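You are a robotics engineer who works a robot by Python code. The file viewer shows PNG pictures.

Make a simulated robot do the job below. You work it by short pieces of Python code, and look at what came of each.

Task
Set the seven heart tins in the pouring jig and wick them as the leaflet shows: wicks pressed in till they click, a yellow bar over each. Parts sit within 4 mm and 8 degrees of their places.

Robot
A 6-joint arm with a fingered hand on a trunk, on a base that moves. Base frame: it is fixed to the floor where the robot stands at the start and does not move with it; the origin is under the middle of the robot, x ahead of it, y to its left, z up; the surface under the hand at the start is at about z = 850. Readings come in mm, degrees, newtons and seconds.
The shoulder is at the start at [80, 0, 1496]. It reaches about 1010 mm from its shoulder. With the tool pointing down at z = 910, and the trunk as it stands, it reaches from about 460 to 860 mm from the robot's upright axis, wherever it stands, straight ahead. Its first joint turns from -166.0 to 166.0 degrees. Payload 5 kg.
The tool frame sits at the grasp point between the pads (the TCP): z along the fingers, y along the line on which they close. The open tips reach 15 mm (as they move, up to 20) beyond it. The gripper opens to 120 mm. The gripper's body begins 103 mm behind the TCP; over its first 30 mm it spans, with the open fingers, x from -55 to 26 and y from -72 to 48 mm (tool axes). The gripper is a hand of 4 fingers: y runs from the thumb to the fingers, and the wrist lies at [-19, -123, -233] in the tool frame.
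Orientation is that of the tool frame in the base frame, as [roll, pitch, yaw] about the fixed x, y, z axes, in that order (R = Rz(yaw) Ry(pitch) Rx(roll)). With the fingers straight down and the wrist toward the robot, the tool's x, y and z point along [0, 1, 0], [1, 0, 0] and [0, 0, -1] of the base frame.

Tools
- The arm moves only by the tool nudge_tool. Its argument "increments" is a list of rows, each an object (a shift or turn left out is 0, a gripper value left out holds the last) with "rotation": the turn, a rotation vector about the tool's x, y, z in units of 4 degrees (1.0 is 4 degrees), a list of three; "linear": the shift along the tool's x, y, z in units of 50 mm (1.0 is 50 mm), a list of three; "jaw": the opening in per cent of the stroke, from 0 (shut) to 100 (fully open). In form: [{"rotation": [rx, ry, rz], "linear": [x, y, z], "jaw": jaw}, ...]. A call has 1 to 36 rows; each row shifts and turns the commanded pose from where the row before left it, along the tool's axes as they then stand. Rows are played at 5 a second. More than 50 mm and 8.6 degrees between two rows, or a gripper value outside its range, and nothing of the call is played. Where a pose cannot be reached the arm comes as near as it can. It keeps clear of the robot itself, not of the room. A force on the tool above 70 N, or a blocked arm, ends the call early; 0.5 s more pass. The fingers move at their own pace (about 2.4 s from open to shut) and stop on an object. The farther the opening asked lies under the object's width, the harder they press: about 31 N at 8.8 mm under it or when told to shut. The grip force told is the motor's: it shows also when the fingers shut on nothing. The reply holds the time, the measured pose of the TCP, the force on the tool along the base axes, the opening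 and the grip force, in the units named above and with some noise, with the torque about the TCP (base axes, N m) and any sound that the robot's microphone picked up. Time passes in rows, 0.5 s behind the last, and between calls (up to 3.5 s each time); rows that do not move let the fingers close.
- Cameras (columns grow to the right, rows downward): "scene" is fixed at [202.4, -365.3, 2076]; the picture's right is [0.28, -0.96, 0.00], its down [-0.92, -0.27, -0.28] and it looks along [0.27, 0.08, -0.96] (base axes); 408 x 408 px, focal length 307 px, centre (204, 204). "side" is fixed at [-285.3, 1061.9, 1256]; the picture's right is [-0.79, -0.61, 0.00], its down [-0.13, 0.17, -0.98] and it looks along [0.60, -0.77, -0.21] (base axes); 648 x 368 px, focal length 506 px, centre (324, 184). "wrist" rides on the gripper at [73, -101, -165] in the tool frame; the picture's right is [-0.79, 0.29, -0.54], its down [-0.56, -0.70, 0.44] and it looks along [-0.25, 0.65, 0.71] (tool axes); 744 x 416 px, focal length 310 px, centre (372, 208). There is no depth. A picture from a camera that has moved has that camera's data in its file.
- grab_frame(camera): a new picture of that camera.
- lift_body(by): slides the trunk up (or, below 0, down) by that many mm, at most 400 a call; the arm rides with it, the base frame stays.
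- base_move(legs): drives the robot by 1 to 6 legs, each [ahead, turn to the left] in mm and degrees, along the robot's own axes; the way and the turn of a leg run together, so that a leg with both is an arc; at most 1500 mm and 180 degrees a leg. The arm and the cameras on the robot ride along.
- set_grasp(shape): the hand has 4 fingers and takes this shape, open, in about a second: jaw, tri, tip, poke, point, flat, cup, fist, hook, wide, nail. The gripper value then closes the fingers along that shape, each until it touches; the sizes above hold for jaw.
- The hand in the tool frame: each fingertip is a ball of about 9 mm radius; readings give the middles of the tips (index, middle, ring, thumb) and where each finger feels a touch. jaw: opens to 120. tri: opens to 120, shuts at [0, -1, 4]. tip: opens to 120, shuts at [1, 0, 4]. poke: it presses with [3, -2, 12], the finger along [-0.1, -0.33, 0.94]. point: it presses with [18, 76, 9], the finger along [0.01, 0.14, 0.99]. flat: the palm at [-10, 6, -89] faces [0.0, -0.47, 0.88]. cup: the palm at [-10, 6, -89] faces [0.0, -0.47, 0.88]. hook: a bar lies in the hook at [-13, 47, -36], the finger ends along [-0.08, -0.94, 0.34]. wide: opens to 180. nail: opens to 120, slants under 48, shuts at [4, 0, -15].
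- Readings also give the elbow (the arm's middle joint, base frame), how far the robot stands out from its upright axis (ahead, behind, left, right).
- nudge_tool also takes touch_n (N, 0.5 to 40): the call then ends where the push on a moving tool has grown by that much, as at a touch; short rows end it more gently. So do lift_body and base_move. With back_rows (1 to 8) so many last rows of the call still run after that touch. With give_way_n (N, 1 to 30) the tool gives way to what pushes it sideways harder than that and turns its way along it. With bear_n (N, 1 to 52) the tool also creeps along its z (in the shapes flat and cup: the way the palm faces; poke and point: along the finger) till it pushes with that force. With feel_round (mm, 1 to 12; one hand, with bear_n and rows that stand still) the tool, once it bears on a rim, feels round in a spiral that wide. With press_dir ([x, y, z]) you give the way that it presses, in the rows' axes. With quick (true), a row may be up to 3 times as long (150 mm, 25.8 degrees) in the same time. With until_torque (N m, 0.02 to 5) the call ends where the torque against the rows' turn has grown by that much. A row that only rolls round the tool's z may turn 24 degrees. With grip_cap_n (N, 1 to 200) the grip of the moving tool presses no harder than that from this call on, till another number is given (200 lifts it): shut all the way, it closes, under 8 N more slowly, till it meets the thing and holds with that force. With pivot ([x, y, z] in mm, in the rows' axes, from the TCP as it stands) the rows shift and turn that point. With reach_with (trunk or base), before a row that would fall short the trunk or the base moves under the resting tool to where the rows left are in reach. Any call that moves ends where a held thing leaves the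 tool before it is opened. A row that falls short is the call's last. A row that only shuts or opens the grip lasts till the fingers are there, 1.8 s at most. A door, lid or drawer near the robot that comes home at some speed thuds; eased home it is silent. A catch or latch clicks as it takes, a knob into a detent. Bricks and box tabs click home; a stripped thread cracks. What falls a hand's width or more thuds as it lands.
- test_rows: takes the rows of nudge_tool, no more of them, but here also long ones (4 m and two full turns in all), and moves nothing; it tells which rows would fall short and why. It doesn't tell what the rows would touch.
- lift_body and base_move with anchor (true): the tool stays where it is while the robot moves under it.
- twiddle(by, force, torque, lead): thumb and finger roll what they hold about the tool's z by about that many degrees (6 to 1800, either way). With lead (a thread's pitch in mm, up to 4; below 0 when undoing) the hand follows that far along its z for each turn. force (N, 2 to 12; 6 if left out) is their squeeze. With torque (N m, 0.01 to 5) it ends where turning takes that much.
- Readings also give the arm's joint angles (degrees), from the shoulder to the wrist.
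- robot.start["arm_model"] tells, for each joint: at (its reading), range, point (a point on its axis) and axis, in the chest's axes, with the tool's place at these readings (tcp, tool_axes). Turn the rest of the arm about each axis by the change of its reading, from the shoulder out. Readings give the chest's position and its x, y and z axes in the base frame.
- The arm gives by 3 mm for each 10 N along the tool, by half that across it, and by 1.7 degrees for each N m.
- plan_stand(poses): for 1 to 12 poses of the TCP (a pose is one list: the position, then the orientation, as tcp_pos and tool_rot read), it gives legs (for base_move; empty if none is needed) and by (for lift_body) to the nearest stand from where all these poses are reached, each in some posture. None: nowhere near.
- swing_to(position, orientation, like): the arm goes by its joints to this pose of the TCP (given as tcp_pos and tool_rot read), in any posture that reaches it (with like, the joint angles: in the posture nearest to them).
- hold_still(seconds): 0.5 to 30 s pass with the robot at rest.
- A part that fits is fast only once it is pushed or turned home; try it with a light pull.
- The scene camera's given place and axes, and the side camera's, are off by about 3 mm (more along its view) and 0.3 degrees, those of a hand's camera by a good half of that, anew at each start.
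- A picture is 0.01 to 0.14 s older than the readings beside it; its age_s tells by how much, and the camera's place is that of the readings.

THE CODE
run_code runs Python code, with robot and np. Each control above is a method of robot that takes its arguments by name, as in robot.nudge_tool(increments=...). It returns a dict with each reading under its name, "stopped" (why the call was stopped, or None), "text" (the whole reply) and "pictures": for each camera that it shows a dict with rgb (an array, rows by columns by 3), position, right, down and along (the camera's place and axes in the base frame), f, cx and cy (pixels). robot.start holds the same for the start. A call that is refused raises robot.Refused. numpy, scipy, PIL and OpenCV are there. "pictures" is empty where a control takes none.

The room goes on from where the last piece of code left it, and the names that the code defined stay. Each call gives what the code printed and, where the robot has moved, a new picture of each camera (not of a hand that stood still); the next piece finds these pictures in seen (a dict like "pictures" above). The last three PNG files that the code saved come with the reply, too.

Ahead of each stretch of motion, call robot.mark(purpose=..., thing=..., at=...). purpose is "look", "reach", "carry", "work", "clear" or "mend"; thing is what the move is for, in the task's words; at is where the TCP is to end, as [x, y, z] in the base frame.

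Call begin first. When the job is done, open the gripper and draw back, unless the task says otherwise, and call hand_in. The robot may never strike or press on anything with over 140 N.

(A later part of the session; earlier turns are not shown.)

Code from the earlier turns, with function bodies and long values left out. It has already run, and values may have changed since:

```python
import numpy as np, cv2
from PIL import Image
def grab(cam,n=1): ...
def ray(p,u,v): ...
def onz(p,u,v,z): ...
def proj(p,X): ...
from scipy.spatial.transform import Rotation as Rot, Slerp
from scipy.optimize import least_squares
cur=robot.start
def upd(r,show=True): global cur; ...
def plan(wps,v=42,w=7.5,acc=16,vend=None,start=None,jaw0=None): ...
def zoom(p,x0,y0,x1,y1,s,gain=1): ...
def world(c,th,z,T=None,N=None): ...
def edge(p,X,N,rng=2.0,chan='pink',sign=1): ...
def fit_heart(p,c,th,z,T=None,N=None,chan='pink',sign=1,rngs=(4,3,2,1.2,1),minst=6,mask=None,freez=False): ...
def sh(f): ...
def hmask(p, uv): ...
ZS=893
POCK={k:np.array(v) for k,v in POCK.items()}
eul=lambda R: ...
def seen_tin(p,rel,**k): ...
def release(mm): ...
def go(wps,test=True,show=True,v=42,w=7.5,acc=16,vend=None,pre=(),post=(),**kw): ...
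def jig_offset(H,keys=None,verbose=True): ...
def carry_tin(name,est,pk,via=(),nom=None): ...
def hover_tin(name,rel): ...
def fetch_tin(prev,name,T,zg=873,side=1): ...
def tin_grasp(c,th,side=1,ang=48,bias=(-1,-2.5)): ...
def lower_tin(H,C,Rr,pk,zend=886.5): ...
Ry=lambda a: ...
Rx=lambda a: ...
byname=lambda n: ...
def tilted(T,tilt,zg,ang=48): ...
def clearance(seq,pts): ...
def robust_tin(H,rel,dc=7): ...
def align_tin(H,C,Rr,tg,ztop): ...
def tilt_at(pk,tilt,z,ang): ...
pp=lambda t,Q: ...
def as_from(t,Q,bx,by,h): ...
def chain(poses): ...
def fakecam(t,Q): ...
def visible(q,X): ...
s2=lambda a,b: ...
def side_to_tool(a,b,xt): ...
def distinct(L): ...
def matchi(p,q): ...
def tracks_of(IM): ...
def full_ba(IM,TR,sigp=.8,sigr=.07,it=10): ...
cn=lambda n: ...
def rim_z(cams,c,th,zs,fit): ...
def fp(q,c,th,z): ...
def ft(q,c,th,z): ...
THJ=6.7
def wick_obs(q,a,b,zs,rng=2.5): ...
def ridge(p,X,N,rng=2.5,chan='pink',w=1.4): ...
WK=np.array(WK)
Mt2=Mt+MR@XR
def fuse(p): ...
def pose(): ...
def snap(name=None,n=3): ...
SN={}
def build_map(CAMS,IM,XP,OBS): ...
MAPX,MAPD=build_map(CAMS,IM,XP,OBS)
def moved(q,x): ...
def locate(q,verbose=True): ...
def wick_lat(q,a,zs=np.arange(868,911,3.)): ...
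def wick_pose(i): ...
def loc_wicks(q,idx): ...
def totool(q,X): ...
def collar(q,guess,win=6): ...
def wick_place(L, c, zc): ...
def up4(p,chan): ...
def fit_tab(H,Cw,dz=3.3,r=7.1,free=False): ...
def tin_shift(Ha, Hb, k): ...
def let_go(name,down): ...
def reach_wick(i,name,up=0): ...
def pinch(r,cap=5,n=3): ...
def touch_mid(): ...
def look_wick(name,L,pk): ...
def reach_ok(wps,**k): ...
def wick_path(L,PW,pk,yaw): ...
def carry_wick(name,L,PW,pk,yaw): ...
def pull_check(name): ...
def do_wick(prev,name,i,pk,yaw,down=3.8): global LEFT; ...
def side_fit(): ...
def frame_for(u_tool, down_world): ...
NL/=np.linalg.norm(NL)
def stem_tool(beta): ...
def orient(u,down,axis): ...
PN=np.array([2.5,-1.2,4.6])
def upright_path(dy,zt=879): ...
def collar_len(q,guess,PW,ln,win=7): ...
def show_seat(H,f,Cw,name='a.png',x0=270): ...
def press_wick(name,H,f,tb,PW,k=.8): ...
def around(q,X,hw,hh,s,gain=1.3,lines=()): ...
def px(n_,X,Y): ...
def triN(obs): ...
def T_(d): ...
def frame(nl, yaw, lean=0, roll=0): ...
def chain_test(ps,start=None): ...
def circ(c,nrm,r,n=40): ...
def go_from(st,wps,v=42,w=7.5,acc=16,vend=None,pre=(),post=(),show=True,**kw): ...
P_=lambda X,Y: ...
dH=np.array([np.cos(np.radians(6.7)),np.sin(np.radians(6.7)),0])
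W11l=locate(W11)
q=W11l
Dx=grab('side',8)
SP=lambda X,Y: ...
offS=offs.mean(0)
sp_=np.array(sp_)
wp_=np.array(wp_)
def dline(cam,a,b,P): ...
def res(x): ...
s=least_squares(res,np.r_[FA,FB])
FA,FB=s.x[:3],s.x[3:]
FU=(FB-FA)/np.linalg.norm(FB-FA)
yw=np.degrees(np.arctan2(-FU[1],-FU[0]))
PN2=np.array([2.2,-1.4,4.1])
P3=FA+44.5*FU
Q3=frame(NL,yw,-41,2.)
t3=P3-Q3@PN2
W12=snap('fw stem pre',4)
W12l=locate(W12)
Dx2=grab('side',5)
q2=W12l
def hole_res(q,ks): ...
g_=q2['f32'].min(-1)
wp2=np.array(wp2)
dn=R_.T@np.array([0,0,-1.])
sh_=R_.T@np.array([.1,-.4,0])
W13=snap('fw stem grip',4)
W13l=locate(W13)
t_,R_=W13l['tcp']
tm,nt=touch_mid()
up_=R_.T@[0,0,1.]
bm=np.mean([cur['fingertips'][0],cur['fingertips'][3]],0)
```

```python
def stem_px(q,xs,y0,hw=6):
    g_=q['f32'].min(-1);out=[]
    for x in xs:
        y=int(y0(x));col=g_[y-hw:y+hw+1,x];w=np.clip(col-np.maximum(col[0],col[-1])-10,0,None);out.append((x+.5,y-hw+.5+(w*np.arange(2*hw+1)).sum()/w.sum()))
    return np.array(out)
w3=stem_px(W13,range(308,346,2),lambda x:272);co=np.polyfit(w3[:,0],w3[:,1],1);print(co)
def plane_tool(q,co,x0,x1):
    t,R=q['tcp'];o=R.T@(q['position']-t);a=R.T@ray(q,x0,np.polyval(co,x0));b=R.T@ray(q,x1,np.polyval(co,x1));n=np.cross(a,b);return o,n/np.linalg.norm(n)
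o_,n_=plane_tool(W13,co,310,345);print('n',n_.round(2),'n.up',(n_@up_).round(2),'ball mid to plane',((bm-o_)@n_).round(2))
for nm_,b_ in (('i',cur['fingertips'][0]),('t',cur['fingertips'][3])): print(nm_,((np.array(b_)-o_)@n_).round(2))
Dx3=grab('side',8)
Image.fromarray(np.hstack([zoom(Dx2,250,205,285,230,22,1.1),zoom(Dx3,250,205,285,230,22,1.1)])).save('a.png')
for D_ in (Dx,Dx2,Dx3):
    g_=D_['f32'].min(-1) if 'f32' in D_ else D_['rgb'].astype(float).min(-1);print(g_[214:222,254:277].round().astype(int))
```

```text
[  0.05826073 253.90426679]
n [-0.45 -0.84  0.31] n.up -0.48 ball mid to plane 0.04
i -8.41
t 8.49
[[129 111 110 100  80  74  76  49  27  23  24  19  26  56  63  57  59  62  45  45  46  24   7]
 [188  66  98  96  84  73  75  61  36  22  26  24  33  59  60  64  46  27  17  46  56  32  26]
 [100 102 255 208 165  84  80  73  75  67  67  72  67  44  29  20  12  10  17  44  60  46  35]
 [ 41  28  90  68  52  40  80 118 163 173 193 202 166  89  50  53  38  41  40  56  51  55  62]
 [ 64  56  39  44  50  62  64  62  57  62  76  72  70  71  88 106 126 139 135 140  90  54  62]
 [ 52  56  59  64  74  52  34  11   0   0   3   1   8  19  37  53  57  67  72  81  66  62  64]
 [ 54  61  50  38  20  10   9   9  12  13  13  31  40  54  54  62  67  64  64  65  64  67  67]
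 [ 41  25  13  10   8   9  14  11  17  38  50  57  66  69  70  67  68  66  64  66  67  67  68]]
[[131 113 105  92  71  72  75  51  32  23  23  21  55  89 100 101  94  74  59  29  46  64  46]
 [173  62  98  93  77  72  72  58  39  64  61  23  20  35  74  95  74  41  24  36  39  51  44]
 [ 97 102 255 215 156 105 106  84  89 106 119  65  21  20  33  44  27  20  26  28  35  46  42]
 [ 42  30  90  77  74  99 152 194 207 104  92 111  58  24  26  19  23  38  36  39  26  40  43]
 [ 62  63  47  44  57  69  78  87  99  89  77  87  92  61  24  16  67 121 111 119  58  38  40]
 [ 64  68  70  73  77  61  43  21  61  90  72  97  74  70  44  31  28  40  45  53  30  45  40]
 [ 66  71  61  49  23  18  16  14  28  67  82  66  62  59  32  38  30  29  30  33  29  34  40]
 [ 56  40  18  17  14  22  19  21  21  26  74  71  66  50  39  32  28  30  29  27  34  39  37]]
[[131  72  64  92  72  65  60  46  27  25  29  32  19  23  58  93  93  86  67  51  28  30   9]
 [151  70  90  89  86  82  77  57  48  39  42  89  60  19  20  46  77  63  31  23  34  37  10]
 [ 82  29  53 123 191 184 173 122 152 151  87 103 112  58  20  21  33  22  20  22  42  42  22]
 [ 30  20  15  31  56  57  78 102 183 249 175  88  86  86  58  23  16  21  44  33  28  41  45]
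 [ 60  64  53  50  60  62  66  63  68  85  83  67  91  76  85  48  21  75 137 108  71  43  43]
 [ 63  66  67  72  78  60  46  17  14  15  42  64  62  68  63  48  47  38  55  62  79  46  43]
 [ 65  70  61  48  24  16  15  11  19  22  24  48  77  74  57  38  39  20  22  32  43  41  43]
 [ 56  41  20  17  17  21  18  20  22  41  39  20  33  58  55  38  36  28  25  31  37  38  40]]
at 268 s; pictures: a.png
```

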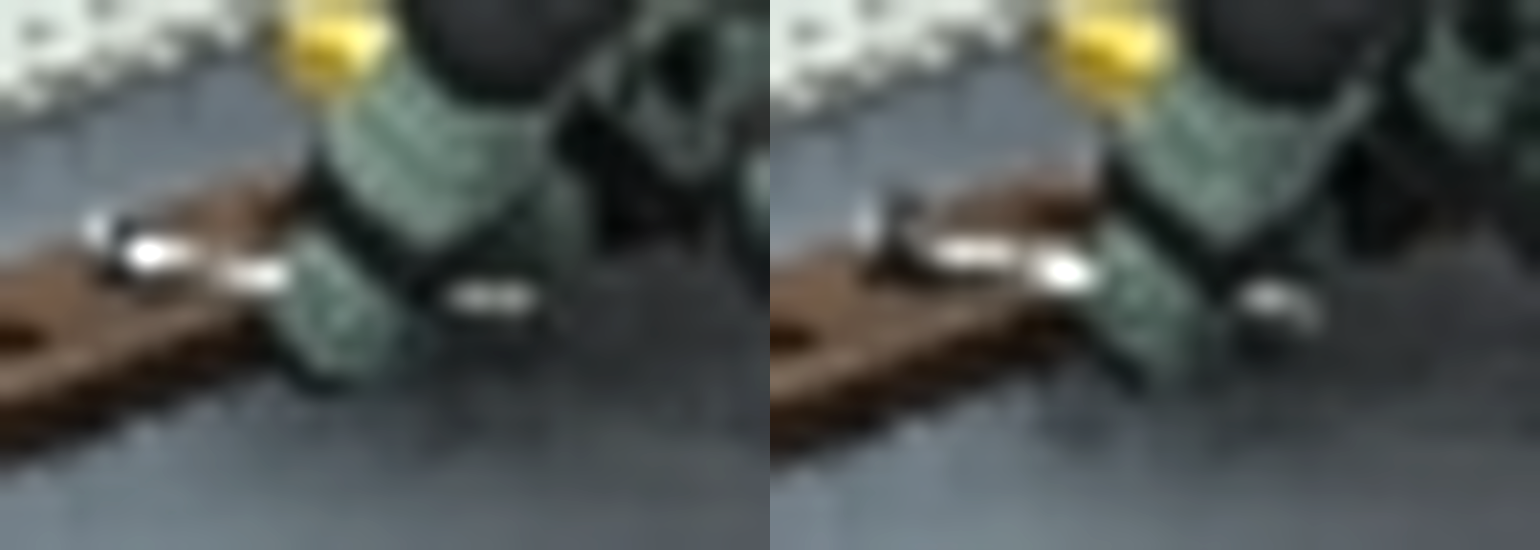

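```python
upd(robot.nudge_tool(increments=[{'linear':(up_*1.25/50).tolist()}]*2+[{}]*2,grip_cap_n=3.5));print(cur['fingertips'])
W14=snap('fw stem lift',4);tm,nt=touch_mid()
if nt: bm=np.mean([cur['fingertips'][0],cur['fingertips'][3]],0);print('touch',tm,'ball mid',bm,'stem below line by',((bm-tm)@up_).round(2))
Image.fromarray(np.hstack([zoom(W13,280,235,400,315,7,1.4),zoom(W14,280,235,400,315,7,1.4)])).save('a.png')
```

```text
t 268.5 p [678.0, 68.6, 865.4] rot [-175.9, -40.9, 3.3] F [-0.8, 0.2, 1.1] open 5.7 g 3.0 stop None
   | mean force: [-0.29, -0.55, -0.13]
   | touch: [[-0.1, 1.8, 5.1], -, -, [1.9, -1.5, 5.0]]
   | joints allow a turn about the tool's z of: [70.0, -70.0]
[[3.2, 9.3, 4.2], [-10.7, -3.8, -63.0], [-32.8, -7.5, -71.5], [0.9, -10.1, 2.9]]
touch [0.9  0.15 5.05] ball mid [ 2.05 -0.4   3.55] stem below line by 1.91
at 269 s; pictures: scene, wrist, side, a.png
```

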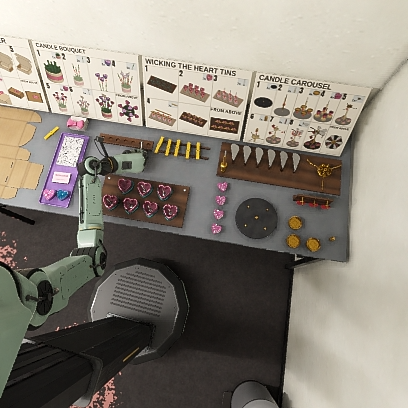

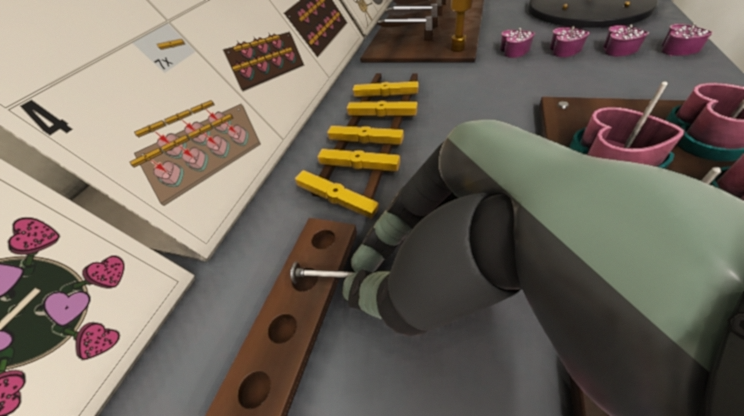

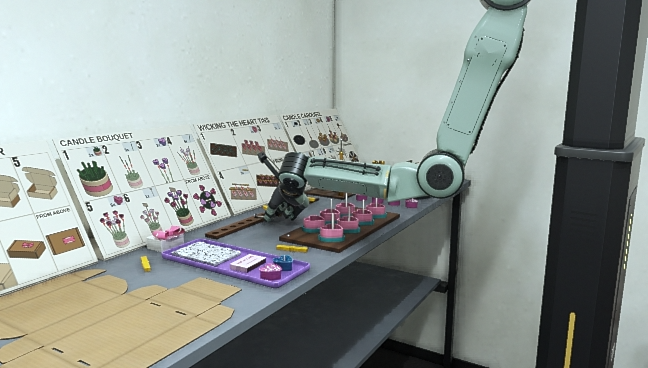

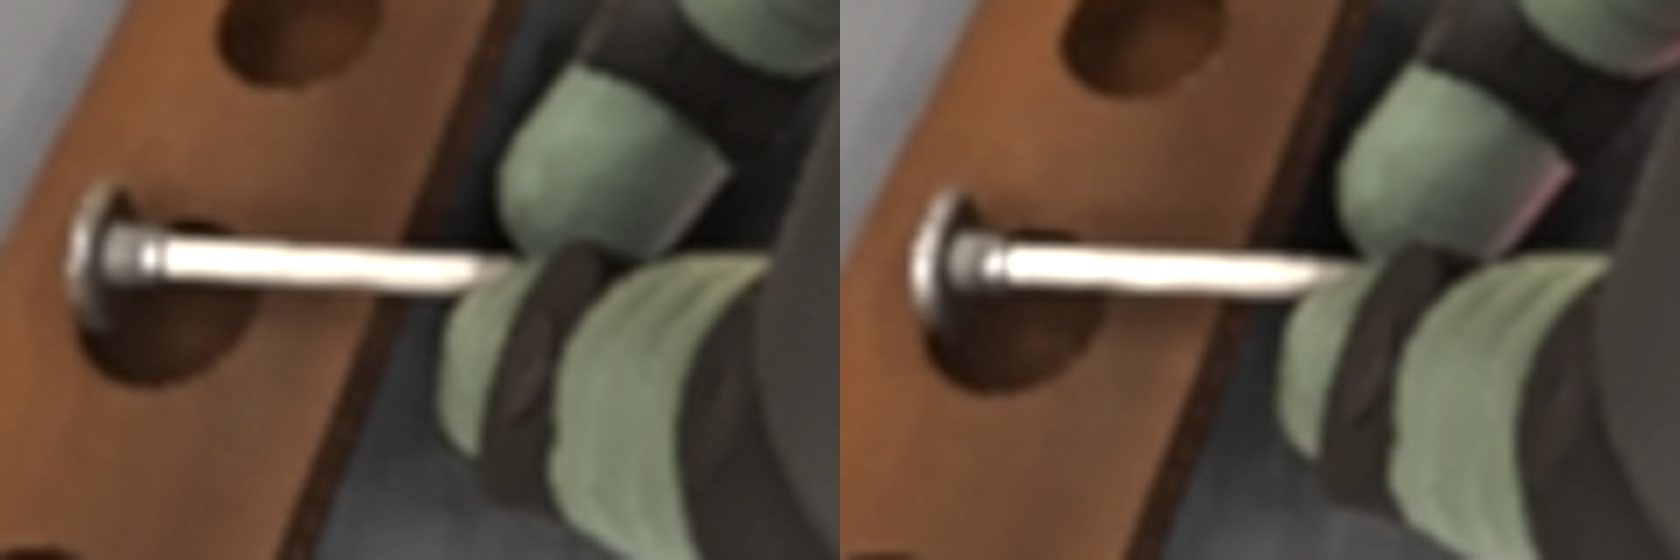

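```python
upd(robot.hold_still(seconds=2));print(cur['fingertips'])
W15=snap('fw stem hold',4);tm,nt=touch_mid()
if nt: bm=np.mean([cur['fingertips'][0],cur['fingertips'][3]],0);print('touch',tm,'ball mid',bm,'stem below line by',((bm-tm)@up_).round(2))
for q_ in (W13,W14,W15):
    w3=stem_px(q_,range(308,346,2),lambda x:272);co=np.polyfit(w3[:,0],w3[:,1],1);print(np.polyval(co,[300,345,365]).round(2))
Image.fromarray(np.hstack([zoom(W14,280,235,400,315,7,1.4),zoom(W15,280,235,400,315,7,1.4)])).save('a.png')
```

```text
t 270.5 p [678.0, 68.6, 865.5] rot [-175.9, -40.9, 3.3] F [0.7, 0.3, 0.0] open 5.7 g 2.9 stop None
   | mean force: [0.05, -0.05, -0.06]
   | touch: [[-0.7, 2.2, 5.2], -, -, [1.2, -1.0, 4.5]]
[[3.2, 9.3, 4.2], [-10.7, -3.8, -63.0], [-32.8, -7.5, -71.5], [0.9, -10.1, 2.9]]
touch [0.25 0.6  4.85] ball mid [ 2.05 -0.4   3.55] stem below line by 2.21
[271.38 274.   275.17]
[272.4  274.44 275.35]
[272.4  274.45 275.36]
at 271 s; pictures: scene, wrist, side, a.png
```

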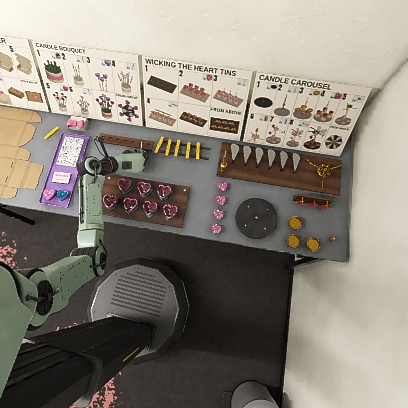

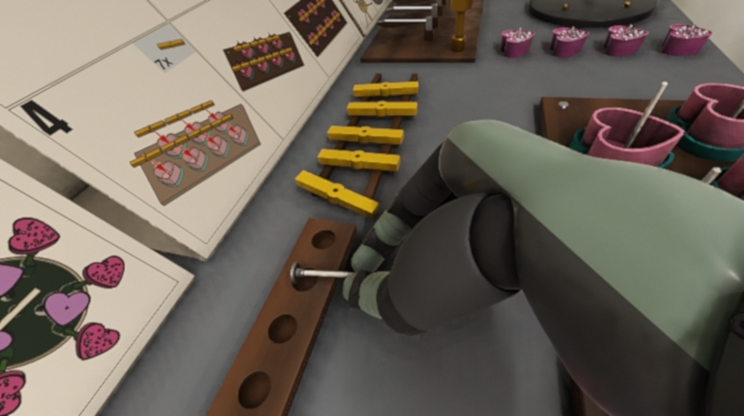

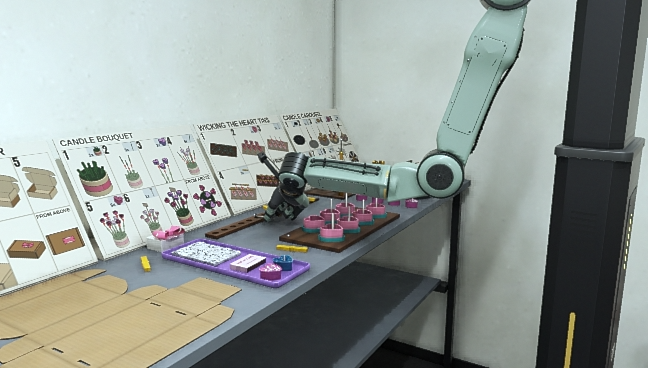

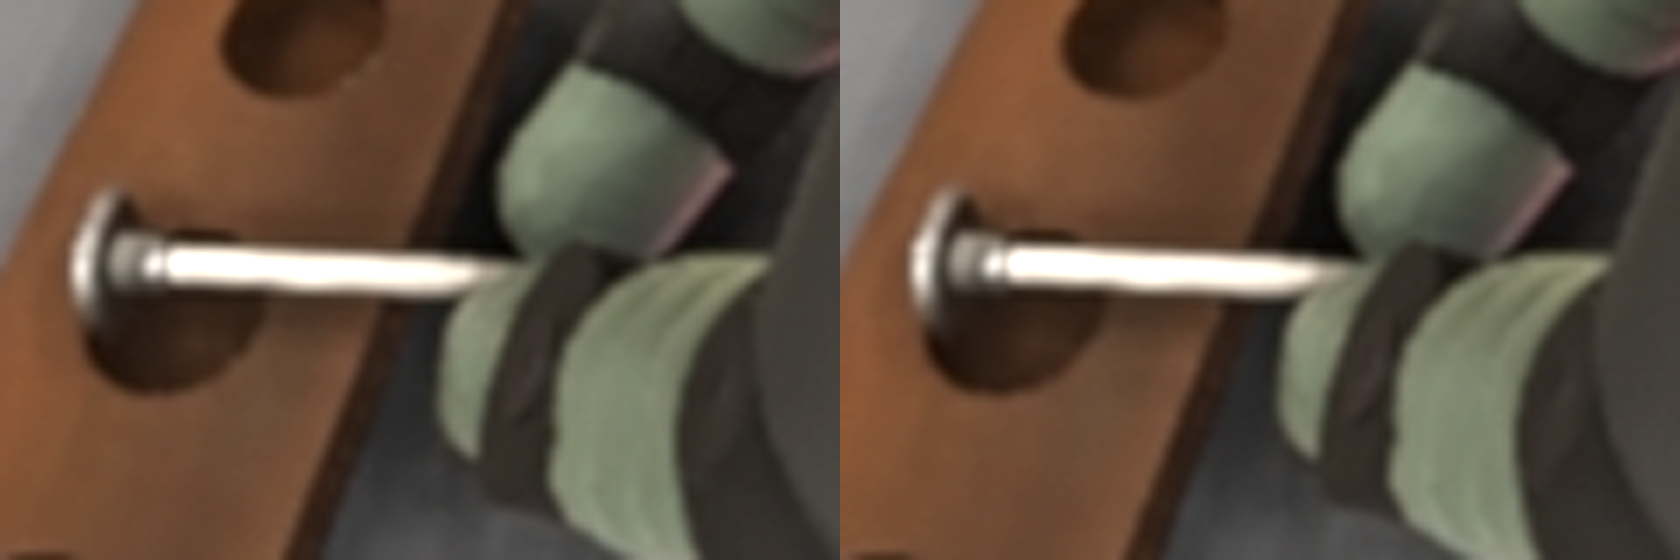

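```python
t13,R13=W13l['tcp'];w3=stem_px(W13,range(308,346,2),lambda x:272);co13=np.polyfit(w3[:,0],w3[:,1],1)
o_,n13=plane_tool(W13,co13,310,345)
PW=np.array([1.0,.6,4.9]);print('PW to plane',((PW-o_)@n13).round(2))
NLc=np.array([2.3,19.4,1.3]);NLc/=np.linalg.norm(NLc);PW=PW-NLc*((PW-o_)@n13)/(NLc@n13)
ux=295.3+0;uv_tab=(276+152/8,np.polyval(co13,276+152/8))
for z in (863.5,864.3,865):
    T13=totool(W13l,onz(W13l,*uv_tab,z));d=T13-PW;print(z,T13.round(1),np.linalg.norm(d).round(1),'skew',np.degrees(np.arcsin(d@NLc/np.linalg.norm(d))).round(1))
T13=totool(W13l,onz(W13l,*uv_tab,864.3))
w3=stem_px(W15,range(308,346,2),lambda x:272);co15=np.polyfit(w3[:,0],w3[:,1],1);o_,n15=plane_tool(W15,co15,310,345)
a_=least_squares(lambda a:(PW+Rot.from_rotvec(NLc*a[0]).apply(T13-PW)-o_)@n15,[0.]).x[0];TT=PW+Rot.from_rotvec(NLc*a_).apply(T13-PW);print('droop',np.degrees(a_),TT.round(1),PW.round(1))
UT=(TT-PW)/np.linalg.norm(TT-PW);print(UT,np.degrees(np.arccos(UT[2])))
for n_ in ('wick 6 hover','wick 6 pull','wick 7 hover','wick 7 down','wick 7 pull','w5 look','wick 4 hover'):
    f_=fit_heart(SN[n_],POCK['B1'],THJ,ZS,mask=hmask);print(n_,sh(f_))
def upright(yaw):
    Q0=frame(NL,yaw,50);d=Q0@UT;return Rot.from_rotvec(np.cross(d,[0,0,-1.])/np.linalg.norm(np.cross(d,[0,0,-1.]))*np.arccos(-d[2])).as_matrix()@Q0
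p,R=pose()
for y4 in (30,45,60,75):
    Q4=upright(y4);Qm=Slerp([0,1],Rot.from_matrix([R,Q4]))(.5).as_matrix()
    print(y4,eul(Q4),chain_test([(p+[0,0,30],R),(np.array([620,75,950.]),Qm),(np.r_[POCK['B1'],902]-Q4@TT,Q4),(np.r_[POCK['B1'],866]-Q4@TT,Q4)]).split('\n')[0],'cam',(np.r_[POCK['B1'],866]+Q4@(Mt2-TT)).round(0),'wrist',(np.r_[POCK['B1'],866]+Q4@([-19,-123,-233]-TT)).round(0))
```

```text
PW to plane 0.09
863.5 [35.8 -7.4 33.4] 45.7 skew -2.6
864.3 [36.  -7.8 32.5] 45.4 skew -3.2
865 [36.1 -8.2 31.7] 45.1 skew -3.7
droop -2.026159712070983 [35.  -7.8 33.7] [1.  0.7 4.9]
[ 0.74921313 -0.18779648  0.63514736] 50.569085403965865
wick 6 hover c [510.84  75.3 ] th 7.84 z 893.0 n 74 rms 0.21
wick 6 pull c [509.95  74.12] th 8.10 z 893.0 n 77 rms 0.20
wick 7 hover c [510.72  75.07] th 8.39 z 893.0 n 77 rms 0.24
wick 7 down c [509.75  73.9 ] th 8.55 z 893.0 n 77 rms 0.14
wick 7 pull c [510.45  74.39] th 8.39 z 893.0 n 77 rms 0.16
w5 look c [508.84  75.8 ] th 0.60 z 893.0 n 16 rms 0.14
wick 4 hover c [511.04  73.91] th 8.05 z 893.0 n 26 rms 0.22
30 [163.5  48.5  16.4] would fall short: row 3, 4 (row 3: joint 5 at its end (1 is at the shoulder); short by 96.0 mm and 41.0 degrees; no clear posture reaches the last pose from here; it does with the tool turned by [-3.0, -22.0, 20.0] degrees about the base axes; with reach_with the robot looks for a place from which the rows are in reach) cam [611. 254. 946.] wrist [ 584.  290. 1054.]
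45 [163.5  48.5  31.4] would fall short: row 3, 4 (row 3: joint 5 at its end (1 is at the shoulder); short by 62.0 mm and 27.0 degrees; the last pose is in reach with the trunk moved by 50.0 mm; with reach_with the robot looks for a place from which the rows are in reach) cam [561. 274. 946.] wrist [ 526.  301. 1054.]
60 [163.5  48.5  46.4] every row is in reach cam [507. 280. 946.] wrist [ 466.  297. 1054.]
75 [163.5  48.5  61.4] every row is in reach cam [454. 273. 946.] wrist [ 410.  278. 1054.]
at 271 s; pictures: scene, wrist, side
```

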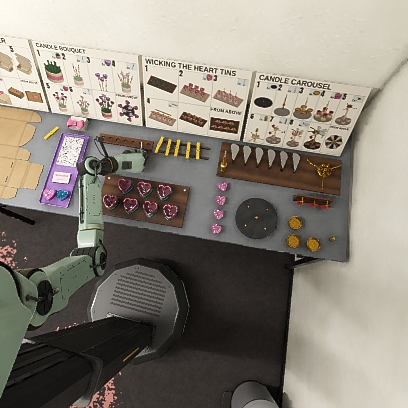

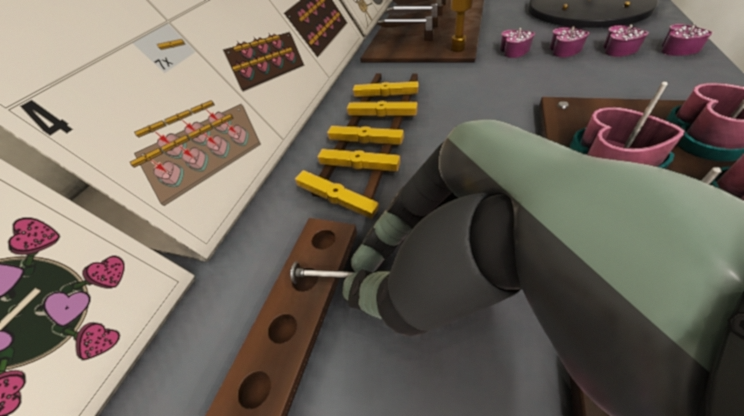

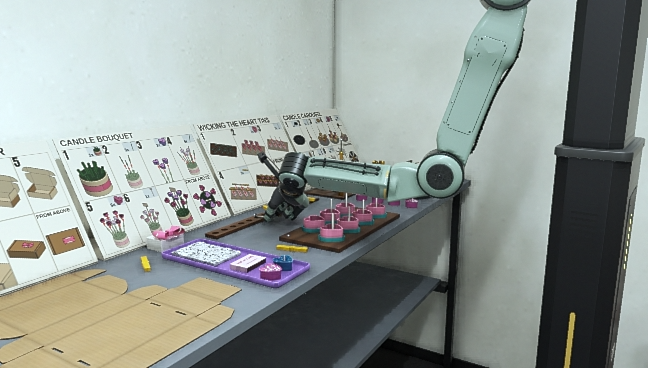

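```python
POCK['B1']=np.array([510.3,74.5]);Q4=upright(66);p,R=pose();SL=Slerp([0,1],Rot.from_matrix([R,Q4]));S_=lambda a:SL(a).as_matrix()
wps=[(p+[0,0,22],R,12),(np.array([625,84,907.])-S_(.6)@TT,S_(.6),60),(np.r_[POCK['B1']+[12,1],908]-Q4@TT,Q4,10),(np.r_[POCK['B1'],899]-Q4@TT,Q4,0)]
seq=plan(wps,30,6,6,4);print(len(seq));print(np.array([(a+b@TT).round(0) for a,b,_ in seq]).tolist())
WT=np.array([np.r_[POCK[k],z] for k in POCK if k!='B1' for z in (926,910)]);print(clearance(seq,WT))
robot.mark(purpose='carry',thing='fallen wick',at=(np.r_[POCK['B1'],868]-Q4@TT).tolist())
go(wps,v=30,w=6,acc=6,vend=4)
H=snap('fw hover B1',4);print(touch_mid(),cur['fingertips'])
w3=stem_px(H,range(308,346,2),lambda x:272);co=np.polyfit(w3[:,0],w3[:,1],1);print(np.polyval(co,[300,345,365]).round(2))
f=fit_heart(H,POCK['B1'],8.2,ZS,mask=hmask);print(sh(f),'tab',(H['tcp'][0]+H['tcp'][1]@TT).round(1))
Dx=grab('side',8)
Image.fromarray(np.hstack([around(H,np.r_[POCK['B1'],900],65,65,6,lines=[(world(f['c'],f['th'],ZS)[0],(0,255,0))]),zoom(Dx,285,180,350,245,12,1.1)])).save('a.png')
```

```text
24
[[725.0, 82.0, 868.0], [725.0, 82.0, 878.0], [721.0, 83.0, 886.0], [715.0, 84.0, 887.0], [707.0, 85.0, 889.0], [698.0, 86.0, 891.0], [689.0, 87.0, 892.0], [679.0, 87.0, 894.0], [669.0, 87.0, 896.0], [659.0, 87.0, 898.0], [649.0, 87.0, 901.0], [638.0, 86.0, 903.0], [626.0, 85.0, 905.0], [612.0, 84.0, 905.0], [598.0, 83.0, 905.0], [583.0, 82.0, 905.0], [568.0, 81.0, 905.0], [555.0, 79.0, 906.0], [544.0, 78.0, 906.0], [534.0, 77.0, 907.0], [527.0, 76.0, 907.0], [518.0, 75.0, 905.0], [513.0, 75.0, 901.0], [510.0, 75.0, 899.0]]
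(np.float64(22.0), 23, 4)
t 275.6 p [510.4, 76.6, 948.9] rot [163.5, 48.4, 52.6] F [0.5, 0.0, 0.3] open 4.8 g 3.2 stop None
   | touch: [[0.8, 1.3, 5.5], -, -, [-0.4, -0.9, 5.0]]
   | joints allow a turn about the tool's z of: [20.0, -70.0]
   rows 24 err [-0.9 -1.2  1.5]
(array([0.2 , 0.2 , 5.25]), 2) [[3.6, 9.4, 3.6], [-10.7, -3.8, -63.0], [-32.8, -7.5, -71.5], [0.9, -10.1, 2.9]]
code122:4: RuntimeWarning: invalid value encountered in scalar divide
  y=int(y0(x));col=g_[y-hw:y+hw+1,x];w=np.clip(col-np.maximum(col[0],col[-1])-10,0,None);out.append((x+.5,y-hw+.5+(w*np.arange(2*hw+1)).sum()/w.sum()))
[nan nan nan]
c [509.85  75.37] th 7.98 z 893.0 n 43 rms 0.24 tab [509.5  73.4 900.5]
at 276 s; pictures: scene, wrist, side, a.png
```

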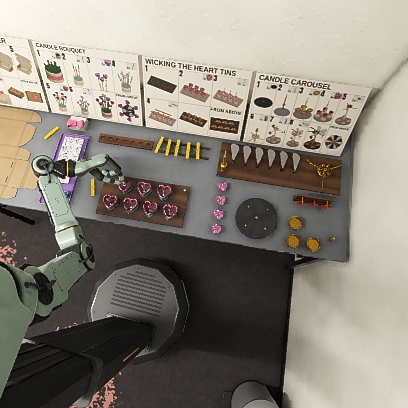

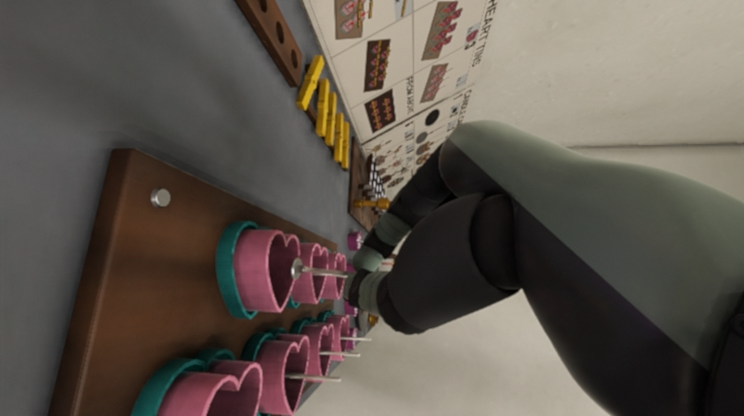

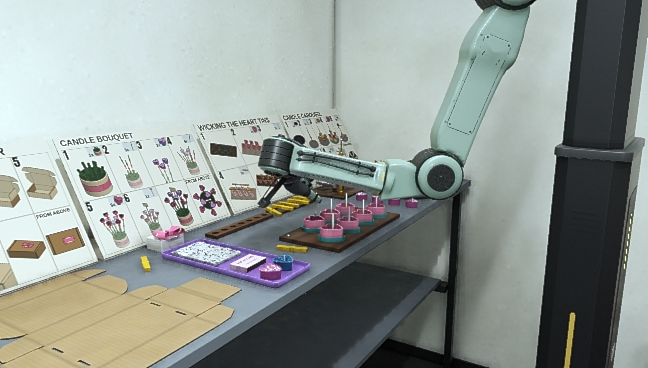

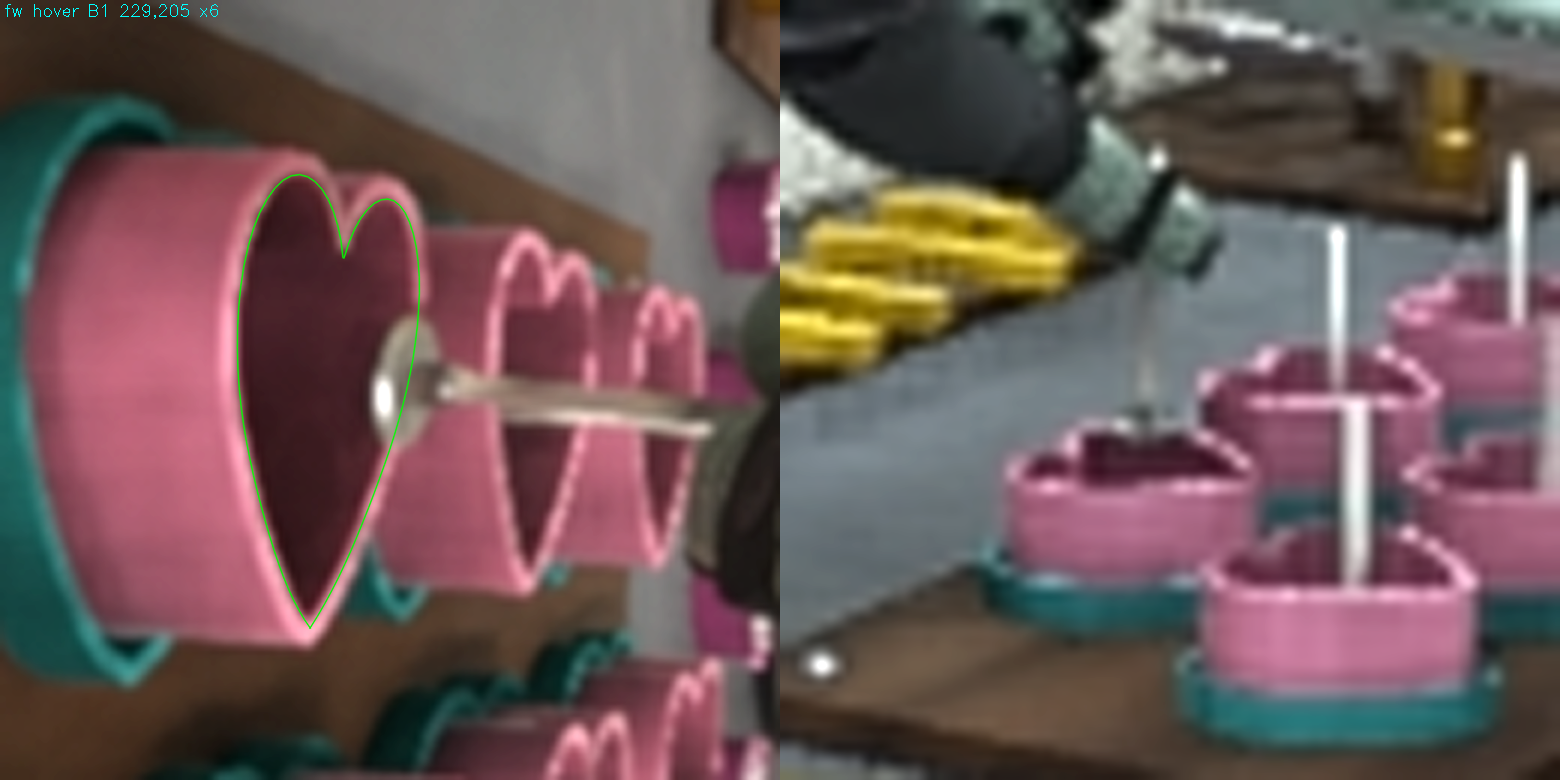

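```python
g_=Dx['f32'] if 'f32' in Dx else Dx['rgb'].astype(float)
def colc(X,rows,hw=2,ch='min'):
    out=[]
    for y in rows:
        # column of the vertical line through X at this row
        zs=np.linspace(860,980,61);uv=proj(Dx,np.c_[np.tile(X,(61,1)),zs]);u=np.interp(y+.5,uv[::-1,1],uv[::-1,0]);z=np.interp(y+.5,uv[::-1,1],zs[::-1]);x=int(u+offS[0])
        row=(g_[y,x-hw:x+hw+1]@np.array([.3,.59,.11])) if ch=='lum' else g_[y,x-hw:x+hw+1].min(-1) if ch=='min' else g_[y,x-hw:x+hw+1,0]
        w=np.clip(row-np.linspace(row[0],row[-1],2*hw+1),0,None);out.append((round(z),round(x-hw+.5+(w*np.arange(2*hw+1)).sum()/max(w.sum(),1e-3)-u,2),round(w.max())))
    return out
for k,rows in (('B2',range(200,208)),('B3',range(194,202)),('F1',range(216,227))): print(k,colc(POCK[k],rows,ch='lum'))
print('B1',colc(POCK['B1'],list(range(192,195))+list(range(203,215)),ch='lum'))
print('B1r',colc(POCK['B1'],list(range(192,195))+list(range(203,215)),ch='r'))
for k in POCK:
    if k in('B2','B3','F1','F2'):
        for n_ in ('fw hover B1',):
            f_=fit_heart(SN[n_],POCK[k],THJ,ZS,mask=hmask);print(k,POCK[k],sh(f_))
Image.fromarray(np.hstack([zoom(H,280,245,360,295,11,1.5),zoom(W15,280,245,360,295,11,1.5)])).save('a.png')
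```

```text
B2 [(924, np.float64(0.35), 137), (921, np.float64(0.35), 130), (918, np.float64(0.35), 132), (915, np.float64(0.35), 132), (913, np.float64(0.34), 130), (910, np.float64(0.34), 123), (907, np.float64(0.32), 111), (904, np.float64(0.31), 95)]
B3 [(924, np.float64(0.96), 185), (921, np.float64(0.98), 199), (918, np.float64(1.01), 225), (915, np.float64(0.97), 217), (912, np.float64(0.87), 198), (909, np.float64(0.85), 152), (906, np.float64(0.94), 116), (903, np.float64(0.95), 104)]
F1 [(920, np.float64(0.26), 120), (917, np.float64(0.31), 126), (914, np.float64(0.27), 125), (912, np.float64(0.31), 133), (909, np.float64(0.31), 134), (907, np.float64(0.33), 139), (904, np.float64(0.35), 141), (902, np.float64(0.28), 122), (899, np.float64(0.28), 120), (897, np.float64(0.36), 132), (894, np.float64(0.31), 109)]
B1 [(963, np.float64(1.49), 55), (960, np.float64(1.08), 126), (957, np.float64(0.42), 46), (933, np.float64(-0.55), 4), (931, np.float64(-1.55), 0), (928, np.float64(-1.56), 0), (925, np.float64(-1.56), 0), (923, np.float64(-1.56), 0), (920, np.float64(0.84), 1), (917, np.float64(0.3), 4), (915, np.float64(0.64), 15), (912, np.float64(0.6), 18), (909, np.float64(0.72), 22), (907, np.float64(1.41), 5), (904, np.float64(1.41), 9)]
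B1r [(963, np.float64(1.49), 56), (960, np.float64(1.1), 125), (957, np.float64(0.43), 44), (933, np.float64(-0.55), 6), (931, np.float64(-1.55), 0), (928, np.float64(1.44), 0), (925, np.float64(-1.56), 0), (923, np.float64(-1.56), 0), (920, np.float64(0.82), 5), (917, np.float64(0.33), 8), (915, np.float64(0.66), 19), (912, np.float64(0.64), 23), (909, np.float64(0.69), 26), (907, np.float64(1.25), 6), (904, np.float64(1.41), 10)]
F1 [429.2 106.1] c [428.88 108.47] th 5.93 z 893.0 n 27 rms 0.22
F2 [438.8  24.6] c [438.58  24.52] th 8.13 z 893.0 n 37 rms 0.25
B2 [520.   -7.3] c [518.8   -5.19] th 3.96 z 893.0 n 19 rms 0.21
B3 [529.6 -88.7] c [527.18 -88.71] th 4.52 z 893.0 n 17 rms 0.23
at 276 s; pictures: a.png
```

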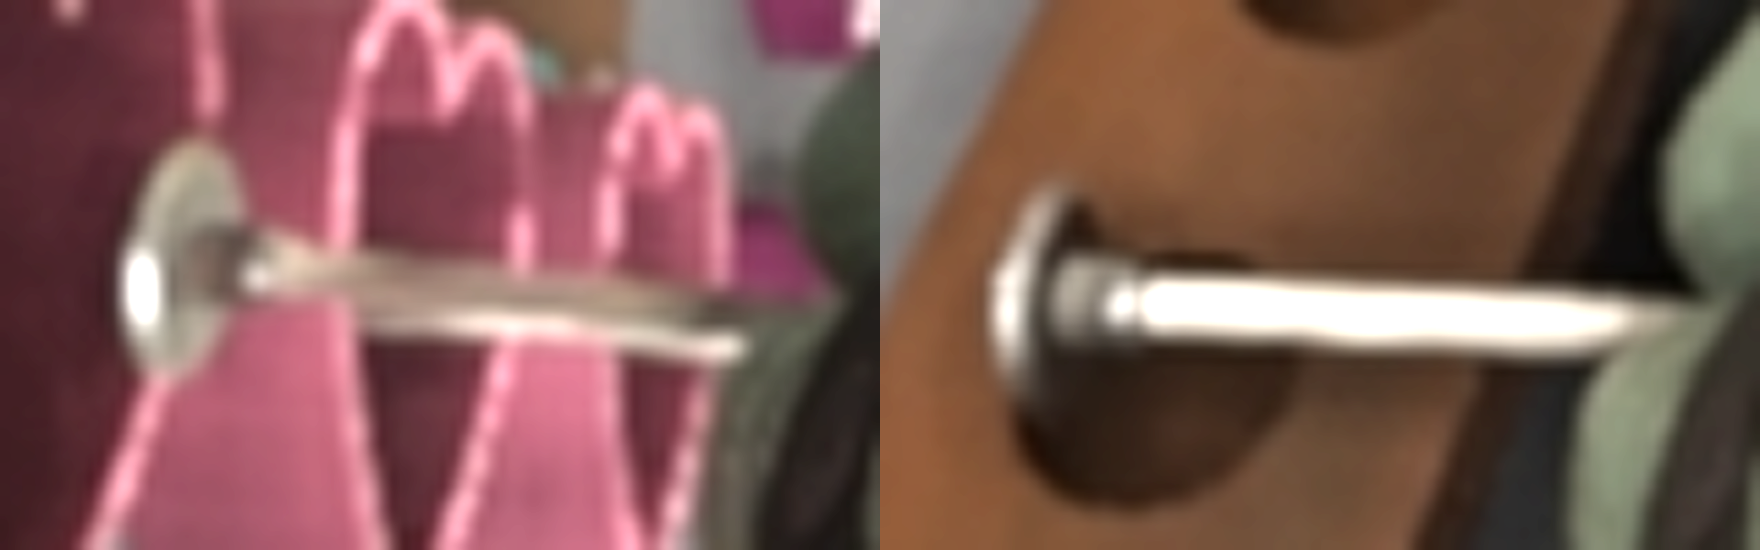

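```python
t_,R_=H['tcp'];dtin=np.r_[f['c']-POCK['B1'],0];print('tin seen off',dtin.round(2))
cam=H['position'];rd=ray(H,296.7,268.4);rd=rd/np.linalg.norm(rd);k0=(t_+R_@TT-cam)@rd
ref=lambda z:proj(Dx,np.r_[POCK['B1'],z])[0]
Pw=t_+R_@PW;print('pinch',(Pw-dtin).round(1),'side col of pinch',(proj(Dx,Pw-dtin)[0]-ref(Pw[2])+.53).round(2))
for dk in (-6,-4,-2,0,2,4):
    X=cam+rd*(k0+dk);u=(Pw-X)/np.linalg.norm(Pw-X);a=X+u*11-dtin;b=X+u*60-dtin
    print(dk,'tab-tin',(X[:2]-f['c']).round(1),X[2].round(1),'len',np.linalg.norm(Pw-X).round(1),'skew',np.degrees(np.arcsin(-(R_.T@u)@NLc)).round(1),'lean',np.degrees(u[:2]).round(1),'side low',(proj(Dx,a)[0]-ref(a[2])+.53).round(2),'tip',(proj(Dx,b)[0]-ref(b[2])+.53).round(2))
```

```text
tin seen off [-0.45  0.87  0.  ]
pinch [509.9  72.4 945.8] side col of pinch 1.15
-6 tab-tin [1.6 3.8] 903.0 len 43.2 skew -3.9 lean [-2.6 -7.7] side low -0.35 tip 1.93
-4 tab-tin [1.9 1.9] 902.3 len 43.7 skew -2.6 lean [-2.9 -5.2] side low -0.08 tip 1.76
-2 tab-tin [2.1 0.1] 901.6 len 44.3 skew -1.4 lean [-3.2 -2.8] side low 0.2 tip 1.6
0 tab-tin [ 2.4 -1.8] 900.9 len 45.0 skew -0.2 lean [-3.5 -0.4] side low 0.47 tip 1.45
2 tab-tin [ 2.6 -3.6] 900.1 len 45.8 skew 1.0 lean [-3.7  1.9] side low 0.75 tip 1.32
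4 tab-tin [ 2.9 -5.5] 899.4 len 46.6 skew 2.1 lean [-4.   4.2] side low 1.03 tip 1.2
at 276 s; pictures: none, as the robot has not moved
```

```python
X=cam+rd*(k0+.8);TT=totool(H,X);UT=(TT-PW)/np.linalg.norm(TT-PW);d=R_@UT
Q=Rot.from_rotvec(np.cross(d,[0,0,-1.])*.9).as_matrix()@R_;c_=np.array([509.9,75.1])
robot.mark(purpose='work',thing='fallen wick',at=(np.r_[c_,867]-Q@TT).tolist())
go_from(H['tcp'],[(np.r_[c_,888]-Q@TT,Q,6),(np.r_[c_,864]-Q@TT,Q,0)],v=4.5,w=2,acc=3.5,vend=1.5,touch_n=3)
Ha=snap('fw down',3);print((Ha['tcp'][0]+Ha['tcp'][1]@TT).round(1),cur['fingertips'])
Image.fromarray(zoom(Ha,260,200,400,340,6,1.4)).save('a.png')
```

```text
t 278.3 p [510.7, 79.3, 913.0] rot [168.2, 49.9, 56.1] F [0.2, 0.1, -0.5] open 3.0 g 0.0 stop None
   | joints allow a turn about the tool's z of: [20.0, -90.0]
   rows 11
[510.1  76.  863.9] [[2.8, 7.3, 4.7], [-10.8, -4.8, -60.6], [-33.8, -8.0, -70.3], [1.5, -9.1, 2.7]]
at 278 s; pictures: scene, wrist, side, a.png
```

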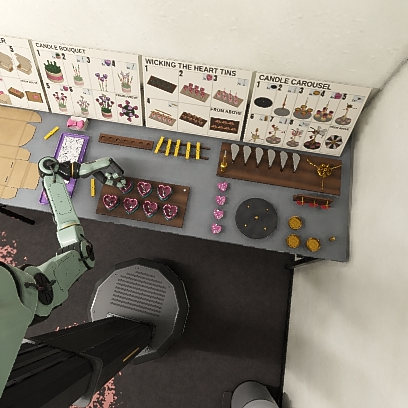

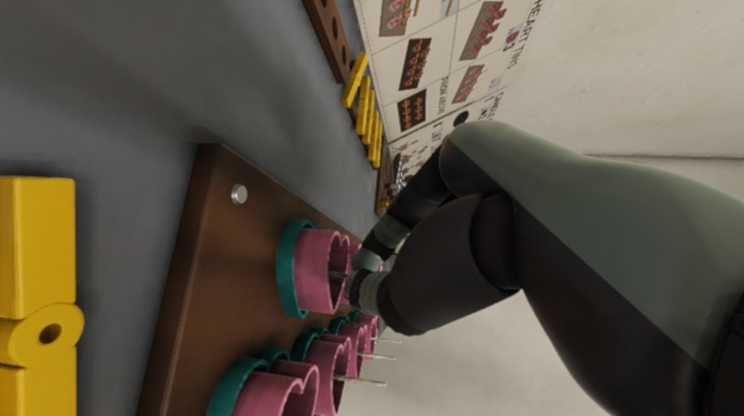

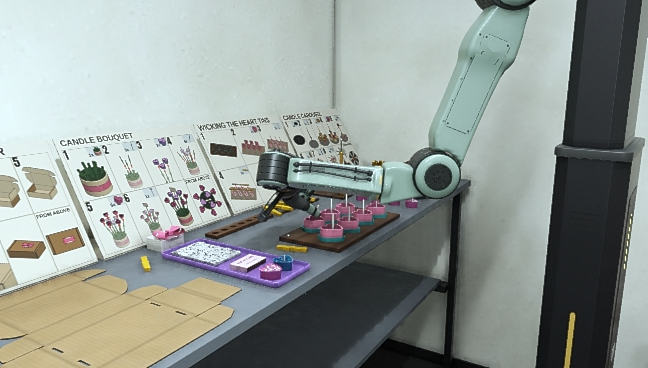

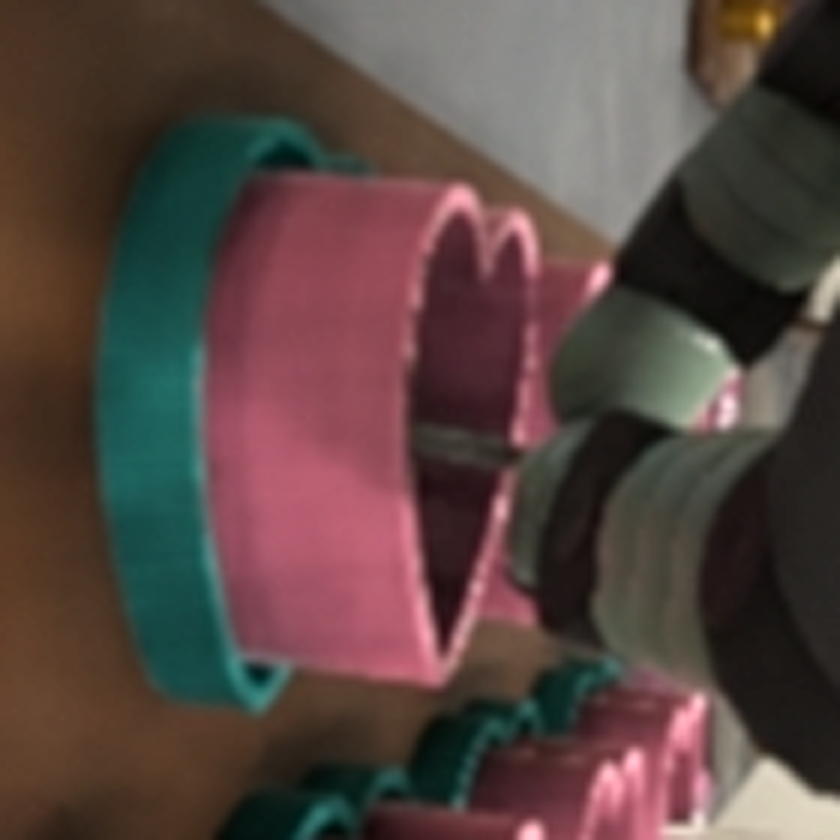

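```python
Dx=grab('side',8);Sx=grab('scene',6);Hb=snap('fw down2',6)
Image.fromarray(np.hstack([zoom(Dx,295,190,345,245,15,1.3),cv2.resize(zoom(Sx,105,168,145,208,20,1.2),(825,825))])).save('a.png')
fb=fit_heart(Hb,POCK['B1'],8.2,ZS,mask=hmask);print(sh(fb))
Image.fromarray(around(Hb,np.r_[POCK['B1'],905],45,35,13,gain=2.5,lines=[([np.r_[fb['c'],866],np.r_[fb['c'],926]],(0,255,0))])).save('b.png')
```

```text
c [510.61  75.16] th 8.73 z 893.0 n 35 rms 0.23
at 278 s; pictures: a.png, b.png
```

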